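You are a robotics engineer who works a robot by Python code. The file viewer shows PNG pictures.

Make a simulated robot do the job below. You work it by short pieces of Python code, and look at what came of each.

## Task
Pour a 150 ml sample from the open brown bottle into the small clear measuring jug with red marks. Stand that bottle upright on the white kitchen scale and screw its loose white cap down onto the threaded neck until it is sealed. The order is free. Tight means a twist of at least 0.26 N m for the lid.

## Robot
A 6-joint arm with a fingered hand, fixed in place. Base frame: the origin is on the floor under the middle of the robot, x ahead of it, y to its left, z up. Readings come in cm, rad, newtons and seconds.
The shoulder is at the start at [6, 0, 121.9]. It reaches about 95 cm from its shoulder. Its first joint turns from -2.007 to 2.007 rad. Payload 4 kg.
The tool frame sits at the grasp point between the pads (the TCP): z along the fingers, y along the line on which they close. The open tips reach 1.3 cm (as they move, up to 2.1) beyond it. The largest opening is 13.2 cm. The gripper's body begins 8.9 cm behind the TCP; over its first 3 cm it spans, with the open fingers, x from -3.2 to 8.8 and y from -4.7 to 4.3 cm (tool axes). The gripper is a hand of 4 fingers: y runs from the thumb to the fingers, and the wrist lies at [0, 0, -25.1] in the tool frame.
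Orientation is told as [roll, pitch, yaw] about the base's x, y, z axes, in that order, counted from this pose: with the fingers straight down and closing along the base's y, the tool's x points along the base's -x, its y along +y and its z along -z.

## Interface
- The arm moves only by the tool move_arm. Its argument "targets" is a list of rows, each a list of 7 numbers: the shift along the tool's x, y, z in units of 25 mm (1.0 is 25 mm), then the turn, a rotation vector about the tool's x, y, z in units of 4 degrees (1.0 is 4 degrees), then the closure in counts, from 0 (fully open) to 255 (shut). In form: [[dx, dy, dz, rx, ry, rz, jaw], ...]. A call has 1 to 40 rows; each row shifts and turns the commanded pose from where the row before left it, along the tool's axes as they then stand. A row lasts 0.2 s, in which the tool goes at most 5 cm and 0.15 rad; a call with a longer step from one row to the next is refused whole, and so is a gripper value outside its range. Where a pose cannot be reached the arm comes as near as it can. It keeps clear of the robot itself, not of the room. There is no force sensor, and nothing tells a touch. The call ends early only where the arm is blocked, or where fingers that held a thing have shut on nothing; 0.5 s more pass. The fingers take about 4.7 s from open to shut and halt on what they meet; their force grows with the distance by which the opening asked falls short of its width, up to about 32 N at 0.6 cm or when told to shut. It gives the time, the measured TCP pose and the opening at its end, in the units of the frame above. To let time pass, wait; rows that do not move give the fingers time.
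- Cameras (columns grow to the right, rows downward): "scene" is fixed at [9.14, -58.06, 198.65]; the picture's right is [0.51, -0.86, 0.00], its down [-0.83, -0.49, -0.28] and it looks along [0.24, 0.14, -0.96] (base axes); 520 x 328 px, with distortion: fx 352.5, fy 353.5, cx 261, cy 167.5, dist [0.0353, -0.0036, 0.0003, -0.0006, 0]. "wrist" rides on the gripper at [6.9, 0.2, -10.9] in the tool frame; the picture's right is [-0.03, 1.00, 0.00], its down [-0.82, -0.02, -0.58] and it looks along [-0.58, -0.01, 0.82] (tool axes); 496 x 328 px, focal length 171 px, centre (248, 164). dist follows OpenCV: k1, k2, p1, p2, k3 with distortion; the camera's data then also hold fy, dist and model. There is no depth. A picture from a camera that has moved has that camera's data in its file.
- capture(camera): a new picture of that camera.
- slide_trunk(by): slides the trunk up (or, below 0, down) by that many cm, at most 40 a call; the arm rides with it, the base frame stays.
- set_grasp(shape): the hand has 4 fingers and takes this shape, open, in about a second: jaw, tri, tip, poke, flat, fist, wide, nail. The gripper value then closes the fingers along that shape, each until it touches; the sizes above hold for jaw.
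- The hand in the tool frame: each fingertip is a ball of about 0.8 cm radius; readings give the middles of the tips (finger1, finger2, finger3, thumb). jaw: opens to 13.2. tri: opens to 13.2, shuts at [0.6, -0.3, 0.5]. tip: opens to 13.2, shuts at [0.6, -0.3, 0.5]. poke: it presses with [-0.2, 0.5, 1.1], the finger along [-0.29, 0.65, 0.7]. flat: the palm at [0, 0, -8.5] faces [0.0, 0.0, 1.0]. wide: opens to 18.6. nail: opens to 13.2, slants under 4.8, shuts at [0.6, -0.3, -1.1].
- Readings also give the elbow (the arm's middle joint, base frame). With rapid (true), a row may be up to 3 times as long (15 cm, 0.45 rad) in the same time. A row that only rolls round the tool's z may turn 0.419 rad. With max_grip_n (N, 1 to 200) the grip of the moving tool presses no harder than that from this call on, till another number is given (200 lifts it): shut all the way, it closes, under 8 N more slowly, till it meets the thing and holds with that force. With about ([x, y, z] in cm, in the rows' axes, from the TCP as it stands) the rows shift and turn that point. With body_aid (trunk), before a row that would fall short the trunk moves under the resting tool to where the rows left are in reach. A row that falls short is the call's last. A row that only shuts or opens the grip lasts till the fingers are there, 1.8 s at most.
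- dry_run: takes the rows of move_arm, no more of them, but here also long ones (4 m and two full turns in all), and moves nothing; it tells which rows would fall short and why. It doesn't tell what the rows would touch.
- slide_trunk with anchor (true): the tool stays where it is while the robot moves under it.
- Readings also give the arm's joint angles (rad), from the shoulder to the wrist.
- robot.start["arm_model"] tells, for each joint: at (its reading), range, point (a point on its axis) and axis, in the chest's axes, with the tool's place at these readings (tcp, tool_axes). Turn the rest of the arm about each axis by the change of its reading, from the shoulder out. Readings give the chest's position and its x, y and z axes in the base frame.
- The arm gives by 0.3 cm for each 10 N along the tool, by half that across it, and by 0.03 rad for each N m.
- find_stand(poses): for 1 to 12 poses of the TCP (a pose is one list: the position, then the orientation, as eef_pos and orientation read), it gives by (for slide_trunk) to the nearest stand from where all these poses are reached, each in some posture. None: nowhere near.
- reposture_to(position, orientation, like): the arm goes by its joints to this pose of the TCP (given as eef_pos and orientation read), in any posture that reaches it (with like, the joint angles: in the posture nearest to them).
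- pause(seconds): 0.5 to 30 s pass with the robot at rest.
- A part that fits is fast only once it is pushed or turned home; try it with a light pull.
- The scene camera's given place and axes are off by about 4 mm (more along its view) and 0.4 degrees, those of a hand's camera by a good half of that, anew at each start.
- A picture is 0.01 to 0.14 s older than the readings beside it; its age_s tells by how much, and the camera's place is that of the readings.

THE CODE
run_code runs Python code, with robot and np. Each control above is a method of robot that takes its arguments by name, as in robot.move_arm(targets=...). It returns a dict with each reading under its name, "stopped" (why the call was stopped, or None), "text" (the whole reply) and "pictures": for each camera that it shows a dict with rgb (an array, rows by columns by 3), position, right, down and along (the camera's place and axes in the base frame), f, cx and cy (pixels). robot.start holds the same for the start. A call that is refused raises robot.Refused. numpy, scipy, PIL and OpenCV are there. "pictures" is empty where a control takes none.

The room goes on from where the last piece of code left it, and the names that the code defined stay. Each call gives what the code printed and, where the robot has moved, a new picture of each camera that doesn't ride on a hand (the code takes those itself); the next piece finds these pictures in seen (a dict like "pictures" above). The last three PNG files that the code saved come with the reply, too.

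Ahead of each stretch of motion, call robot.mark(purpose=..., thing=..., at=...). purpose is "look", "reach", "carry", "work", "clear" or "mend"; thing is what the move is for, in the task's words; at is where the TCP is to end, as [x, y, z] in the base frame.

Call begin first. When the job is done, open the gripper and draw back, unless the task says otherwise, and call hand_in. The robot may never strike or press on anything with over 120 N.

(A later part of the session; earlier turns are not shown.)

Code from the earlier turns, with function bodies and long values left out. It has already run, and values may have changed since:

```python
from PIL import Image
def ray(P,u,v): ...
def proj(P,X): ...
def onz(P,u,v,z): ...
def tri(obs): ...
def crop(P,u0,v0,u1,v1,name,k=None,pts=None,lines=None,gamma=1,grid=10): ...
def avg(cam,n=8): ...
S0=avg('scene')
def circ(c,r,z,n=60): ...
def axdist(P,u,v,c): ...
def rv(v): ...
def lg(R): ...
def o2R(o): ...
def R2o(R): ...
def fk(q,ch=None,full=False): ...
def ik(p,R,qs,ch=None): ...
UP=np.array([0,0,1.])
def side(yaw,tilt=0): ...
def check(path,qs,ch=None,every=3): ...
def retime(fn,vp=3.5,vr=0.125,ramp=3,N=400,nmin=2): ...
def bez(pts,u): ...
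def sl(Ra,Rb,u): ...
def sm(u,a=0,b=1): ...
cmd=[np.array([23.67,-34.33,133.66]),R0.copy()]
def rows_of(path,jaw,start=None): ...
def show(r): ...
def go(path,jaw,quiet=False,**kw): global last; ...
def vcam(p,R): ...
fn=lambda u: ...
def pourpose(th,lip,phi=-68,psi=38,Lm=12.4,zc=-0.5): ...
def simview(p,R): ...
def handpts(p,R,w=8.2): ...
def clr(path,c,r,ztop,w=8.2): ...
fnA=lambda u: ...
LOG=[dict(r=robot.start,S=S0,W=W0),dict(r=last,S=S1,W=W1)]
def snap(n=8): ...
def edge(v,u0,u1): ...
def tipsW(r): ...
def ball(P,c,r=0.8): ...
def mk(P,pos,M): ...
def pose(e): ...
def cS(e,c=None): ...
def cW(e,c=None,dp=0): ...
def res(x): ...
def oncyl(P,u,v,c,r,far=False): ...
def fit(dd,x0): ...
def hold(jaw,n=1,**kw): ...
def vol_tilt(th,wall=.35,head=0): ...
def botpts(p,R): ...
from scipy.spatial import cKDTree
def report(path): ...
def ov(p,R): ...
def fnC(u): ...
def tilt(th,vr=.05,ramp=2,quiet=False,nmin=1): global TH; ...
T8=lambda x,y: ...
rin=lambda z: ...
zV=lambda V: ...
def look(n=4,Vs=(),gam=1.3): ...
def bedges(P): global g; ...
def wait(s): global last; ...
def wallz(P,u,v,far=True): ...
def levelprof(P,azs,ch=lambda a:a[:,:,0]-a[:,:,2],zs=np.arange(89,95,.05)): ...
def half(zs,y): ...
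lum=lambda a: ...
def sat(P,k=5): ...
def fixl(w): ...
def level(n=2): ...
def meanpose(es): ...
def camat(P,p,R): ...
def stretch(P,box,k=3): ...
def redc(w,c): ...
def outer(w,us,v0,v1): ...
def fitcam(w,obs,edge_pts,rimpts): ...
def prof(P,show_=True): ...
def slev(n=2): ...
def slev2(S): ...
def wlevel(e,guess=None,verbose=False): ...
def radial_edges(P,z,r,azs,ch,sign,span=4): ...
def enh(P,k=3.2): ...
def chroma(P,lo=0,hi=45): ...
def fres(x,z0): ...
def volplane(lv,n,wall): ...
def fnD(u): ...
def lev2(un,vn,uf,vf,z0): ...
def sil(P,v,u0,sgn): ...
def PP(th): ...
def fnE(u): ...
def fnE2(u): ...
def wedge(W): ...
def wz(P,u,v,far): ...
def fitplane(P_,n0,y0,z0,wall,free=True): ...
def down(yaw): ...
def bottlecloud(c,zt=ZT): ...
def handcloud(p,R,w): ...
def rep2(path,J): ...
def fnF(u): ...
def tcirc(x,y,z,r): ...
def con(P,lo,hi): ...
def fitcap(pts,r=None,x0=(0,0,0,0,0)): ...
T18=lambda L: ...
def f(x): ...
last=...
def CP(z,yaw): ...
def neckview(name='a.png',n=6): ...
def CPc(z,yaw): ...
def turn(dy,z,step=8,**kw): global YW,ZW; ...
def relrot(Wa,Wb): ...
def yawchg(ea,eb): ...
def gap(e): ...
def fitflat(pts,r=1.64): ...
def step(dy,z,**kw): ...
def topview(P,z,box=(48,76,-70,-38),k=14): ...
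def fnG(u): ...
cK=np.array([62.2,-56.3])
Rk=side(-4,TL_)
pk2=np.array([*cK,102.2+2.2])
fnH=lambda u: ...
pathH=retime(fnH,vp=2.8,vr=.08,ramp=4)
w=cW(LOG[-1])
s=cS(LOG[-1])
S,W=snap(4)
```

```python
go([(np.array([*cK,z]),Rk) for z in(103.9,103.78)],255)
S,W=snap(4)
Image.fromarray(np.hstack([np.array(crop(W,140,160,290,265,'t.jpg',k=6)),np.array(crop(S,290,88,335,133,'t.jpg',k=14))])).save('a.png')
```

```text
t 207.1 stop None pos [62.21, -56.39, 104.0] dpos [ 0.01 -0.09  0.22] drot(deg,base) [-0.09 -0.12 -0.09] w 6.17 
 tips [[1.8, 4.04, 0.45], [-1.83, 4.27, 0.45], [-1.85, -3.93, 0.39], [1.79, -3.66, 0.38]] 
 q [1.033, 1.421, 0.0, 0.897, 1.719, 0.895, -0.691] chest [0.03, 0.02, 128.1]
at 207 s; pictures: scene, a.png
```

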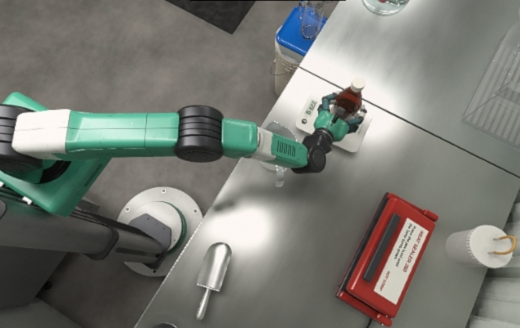

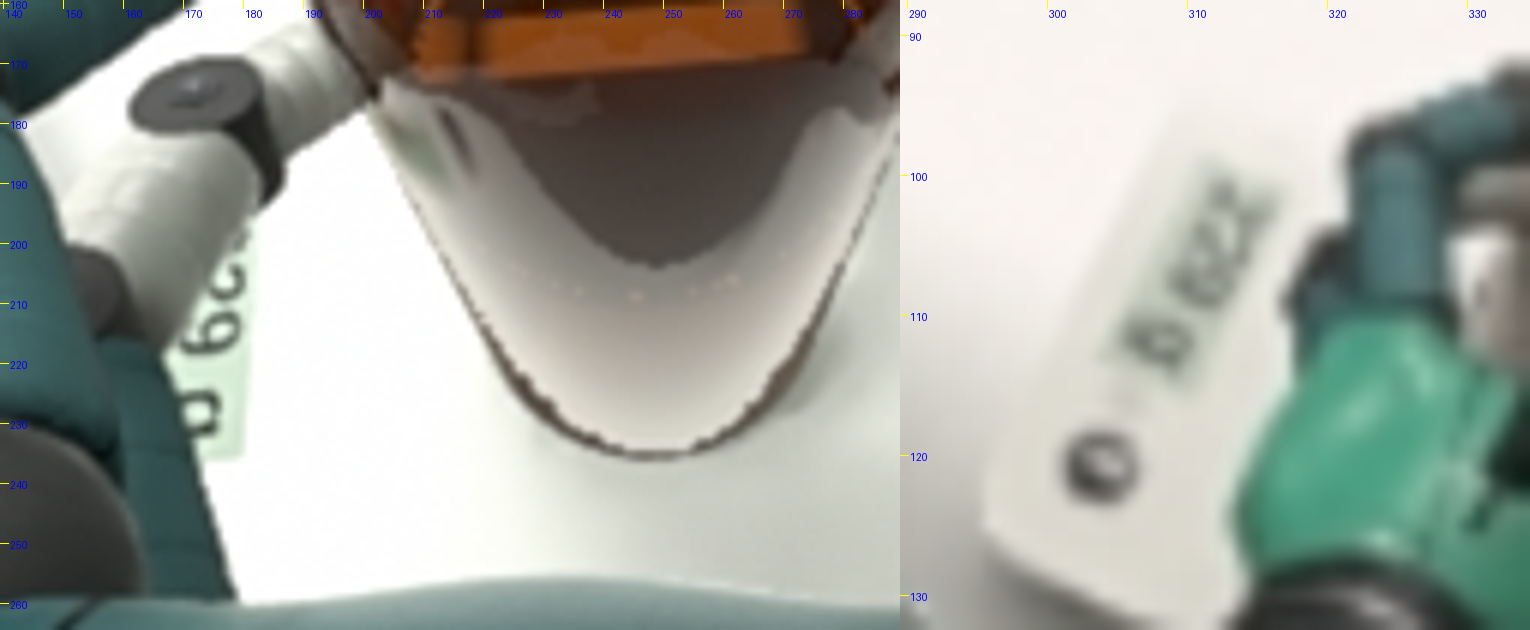

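```python
pa,Ra=cmd[0].copy(),cmd[1].copy();hk=side(-4)[:,2];pe=np.array([44.,-58.5,120.])
BT=cKDTree(bottlecloud(cK,92.0))
path=retime(lambda u:(bez([pa,pa-hk*7+UP*4,pa-hk*12+UP*11,pe],u),sl(Ra,side(4,14),sm(u,.3,1))),vp=2.8);rep2(path,20);check(path,last['joint angles'])
robot.mark(purpose='clear',thing='brown bottle on the scale',at=[float(x) for x in pe])
r=hold(20)
if min(abs(t[1]) for t in r['fingertips'])>5.3:
    go(path,20)
S,W=snap(10);w=cW(LOG[-1])
crop(w,0,0,496,328,'a.png',k=3,grid=50)
u,v=proj(w,[*cK,117])[0].round().astype(int);crop(w,u-35,max(v-30,0),u+35,v+30,'b.png',k=10)
Image.fromarray(np.vstack([np.array(crop(P,130,40,520,328,'t.jpg',k=3,grid=50)) for P in(S0,S)])).save('c.png')
```

```text
bottle [2.2, 2.2, 2.7, 3.9, 5.5, 7.4, 9.3, 11.4, 13.3, 15.0, 16.1, 16.5]
jug [3.0, 3.0, 3.2, 4.1, 5.2, 6.0, 7.1, 8.3, 9.7, 11.2, 12.1, 12.5]
table [11.1, 11.9, 13.3, 15.0, 16.8, 18.6, 20.5, 22.3, 24.2, 25.7, 26.7, 27.0]
0 [ 61.7 -56.3 104.1] [ 1.04  1.41  0.92  1.72  0.9  -0.71] err0.00 marg0.89 dq0.03 wr [ 38. -55. 113.] el [ 26. -34. 131.]
3 [ 56.5 -56.  108. ] [ 1.11  1.25  1.18  1.74  0.97 -0.81] err0.00 marg0.84 dq0.09 wr [ 33. -54. 117.] el [ 23. -34. 137.]
6 [ 50.8 -56.3 113.5] [ 1.21  1.15  1.27  1.63  1.1  -0.8 ] err0.00 marg0.74 dq0.06 wr [ 27. -56. 121.] el [ 19. -35. 141.]
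9 [ 45.5 -57.8 118.7] [ 1.32  1.11  1.2   1.51  1.27 -0.7 ] err0.00 marg0.63 dq0.04 wr [ 21. -59. 125.] el [ 15. -35. 142.]
11 [ 44.  -58.5 120. ] [ 1.35  1.1   1.17  1.48  1.3  -0.67] err0.00 marg0.61 dq0.01 wr [ 20. -60. 126.] el [ 14. -35. 143.]
t 208.7 stop None pos [62.32, -56.21, 103.73] dpos [ 0.12  0.09 -0.05] drot(deg,base) [-0.04 -0.01 -0.1 ] w 12.06 
 tips [[1.85, 6.91, 0.56], [-1.77, 6.86, 0.45], [-1.8, -6.93, 0.59], [1.91, -6.87, 0.54]] 
 q [1.031, 1.426, 0.0, 0.892, 1.717, 0.894, -0.689] chest [0.02, 0.02, 128.09]
t 212.2 stop None pos [44.06, -58.68, 119.76] dpos [ 0.06 -0.18 -0.24] drot(deg,base) [-0.06  0.02  0.11] w 12.06 
 tips [[1.85, 6.91, 0.56], [-1.77, 6.86, 0.45], [-1.8, -6.93, 0.59], [1.91, -6.87, 0.54]] 
 q [1.347, 1.107, 0.0, 1.159, 1.477, 1.299, -0.663] chest [0.03, 0.01, 128.09]
at 212 s; pictures: scene, a.png, b.png, c.png
```

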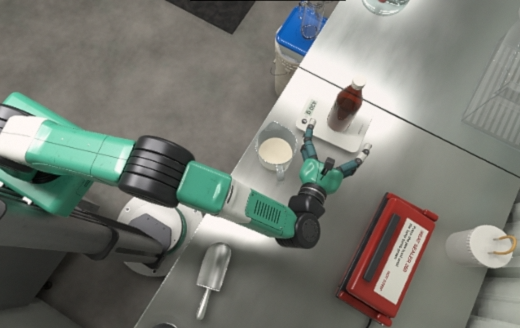

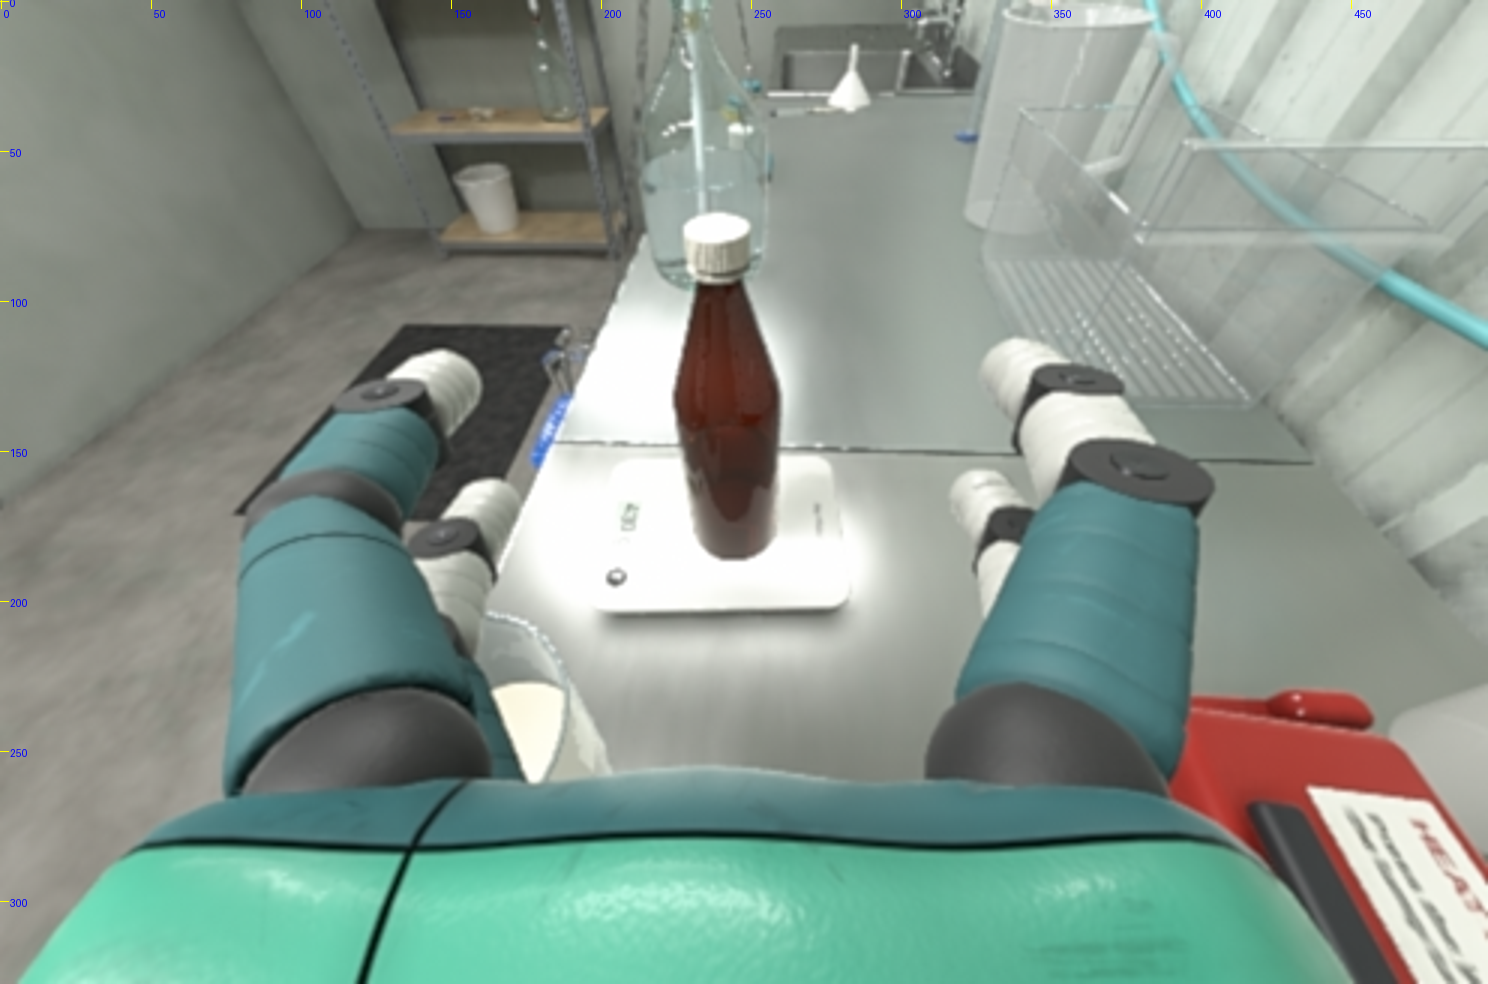

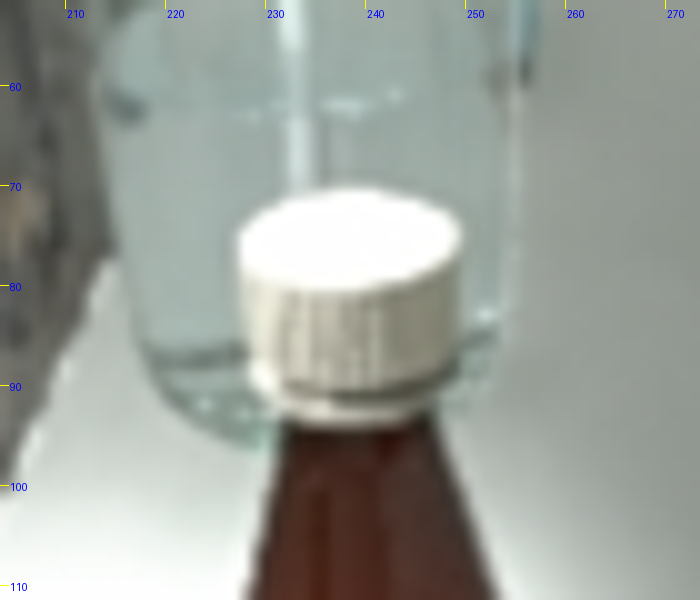

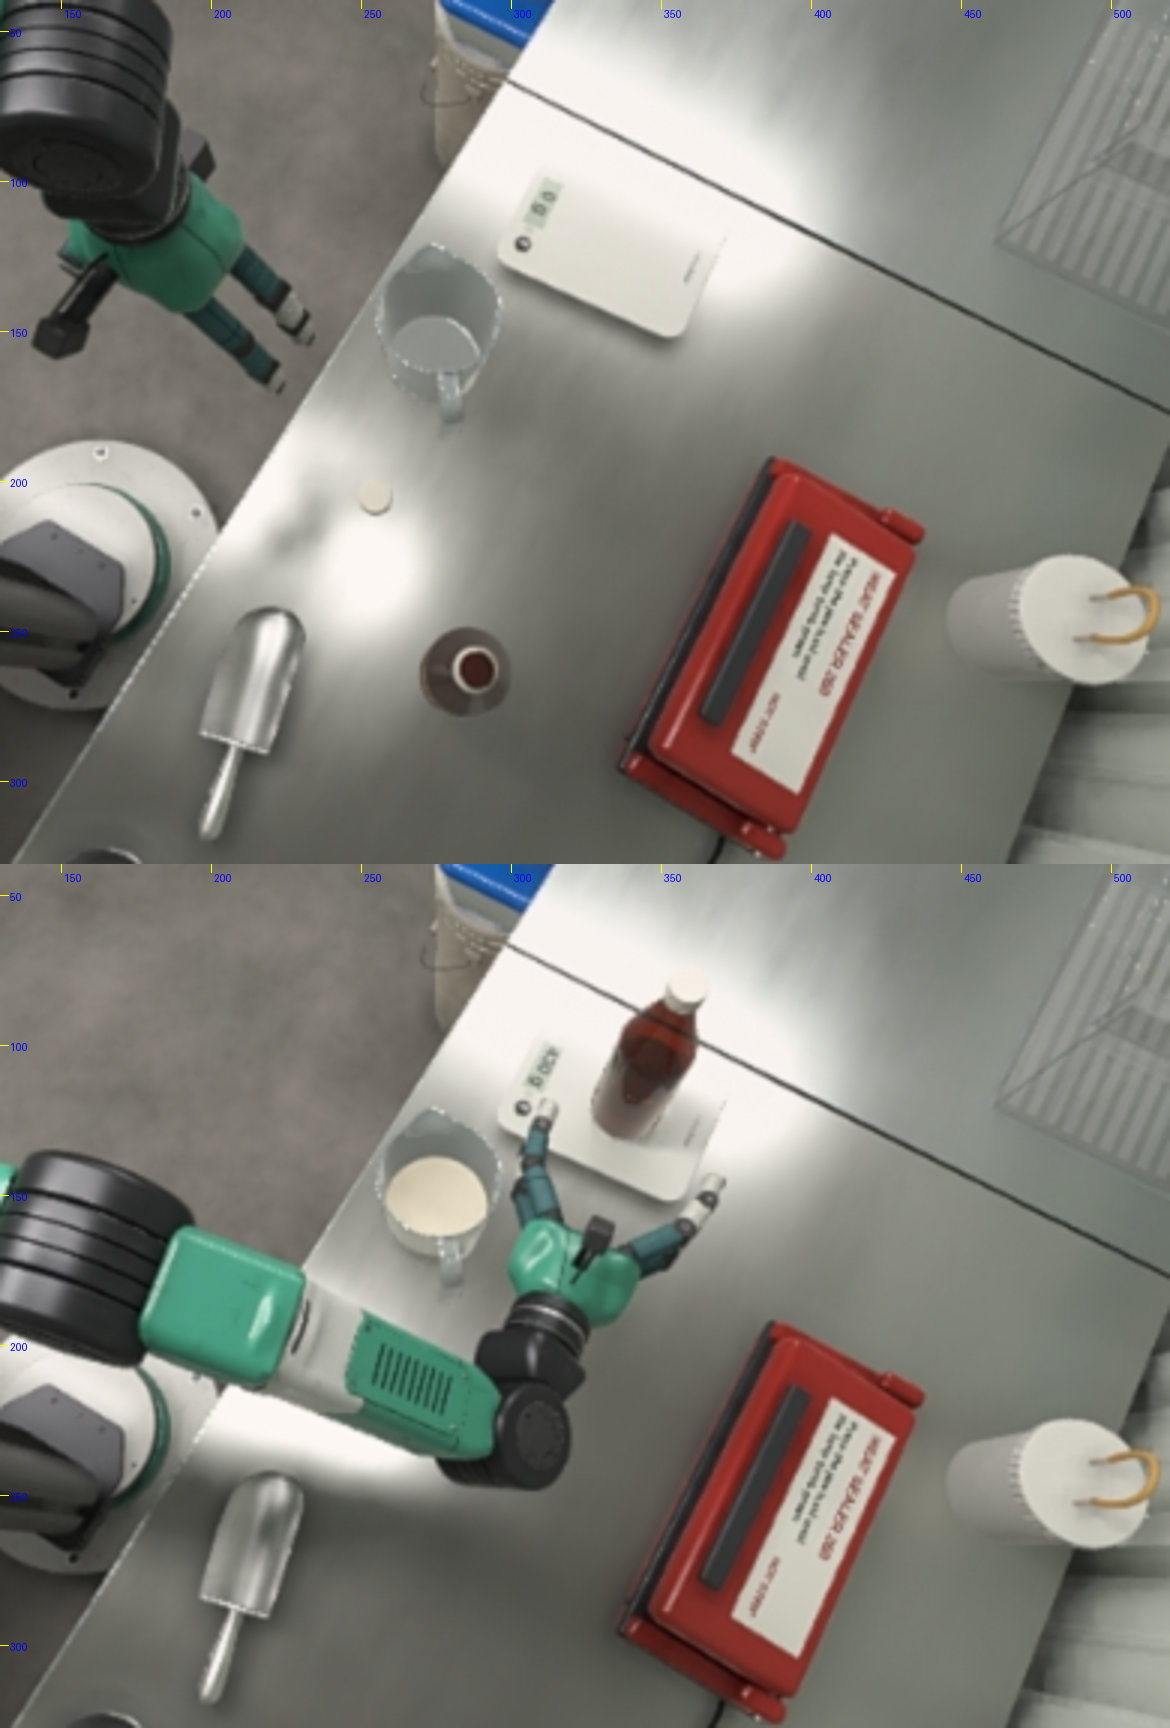

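Request:
hand_in()

```text
Handed in.
```

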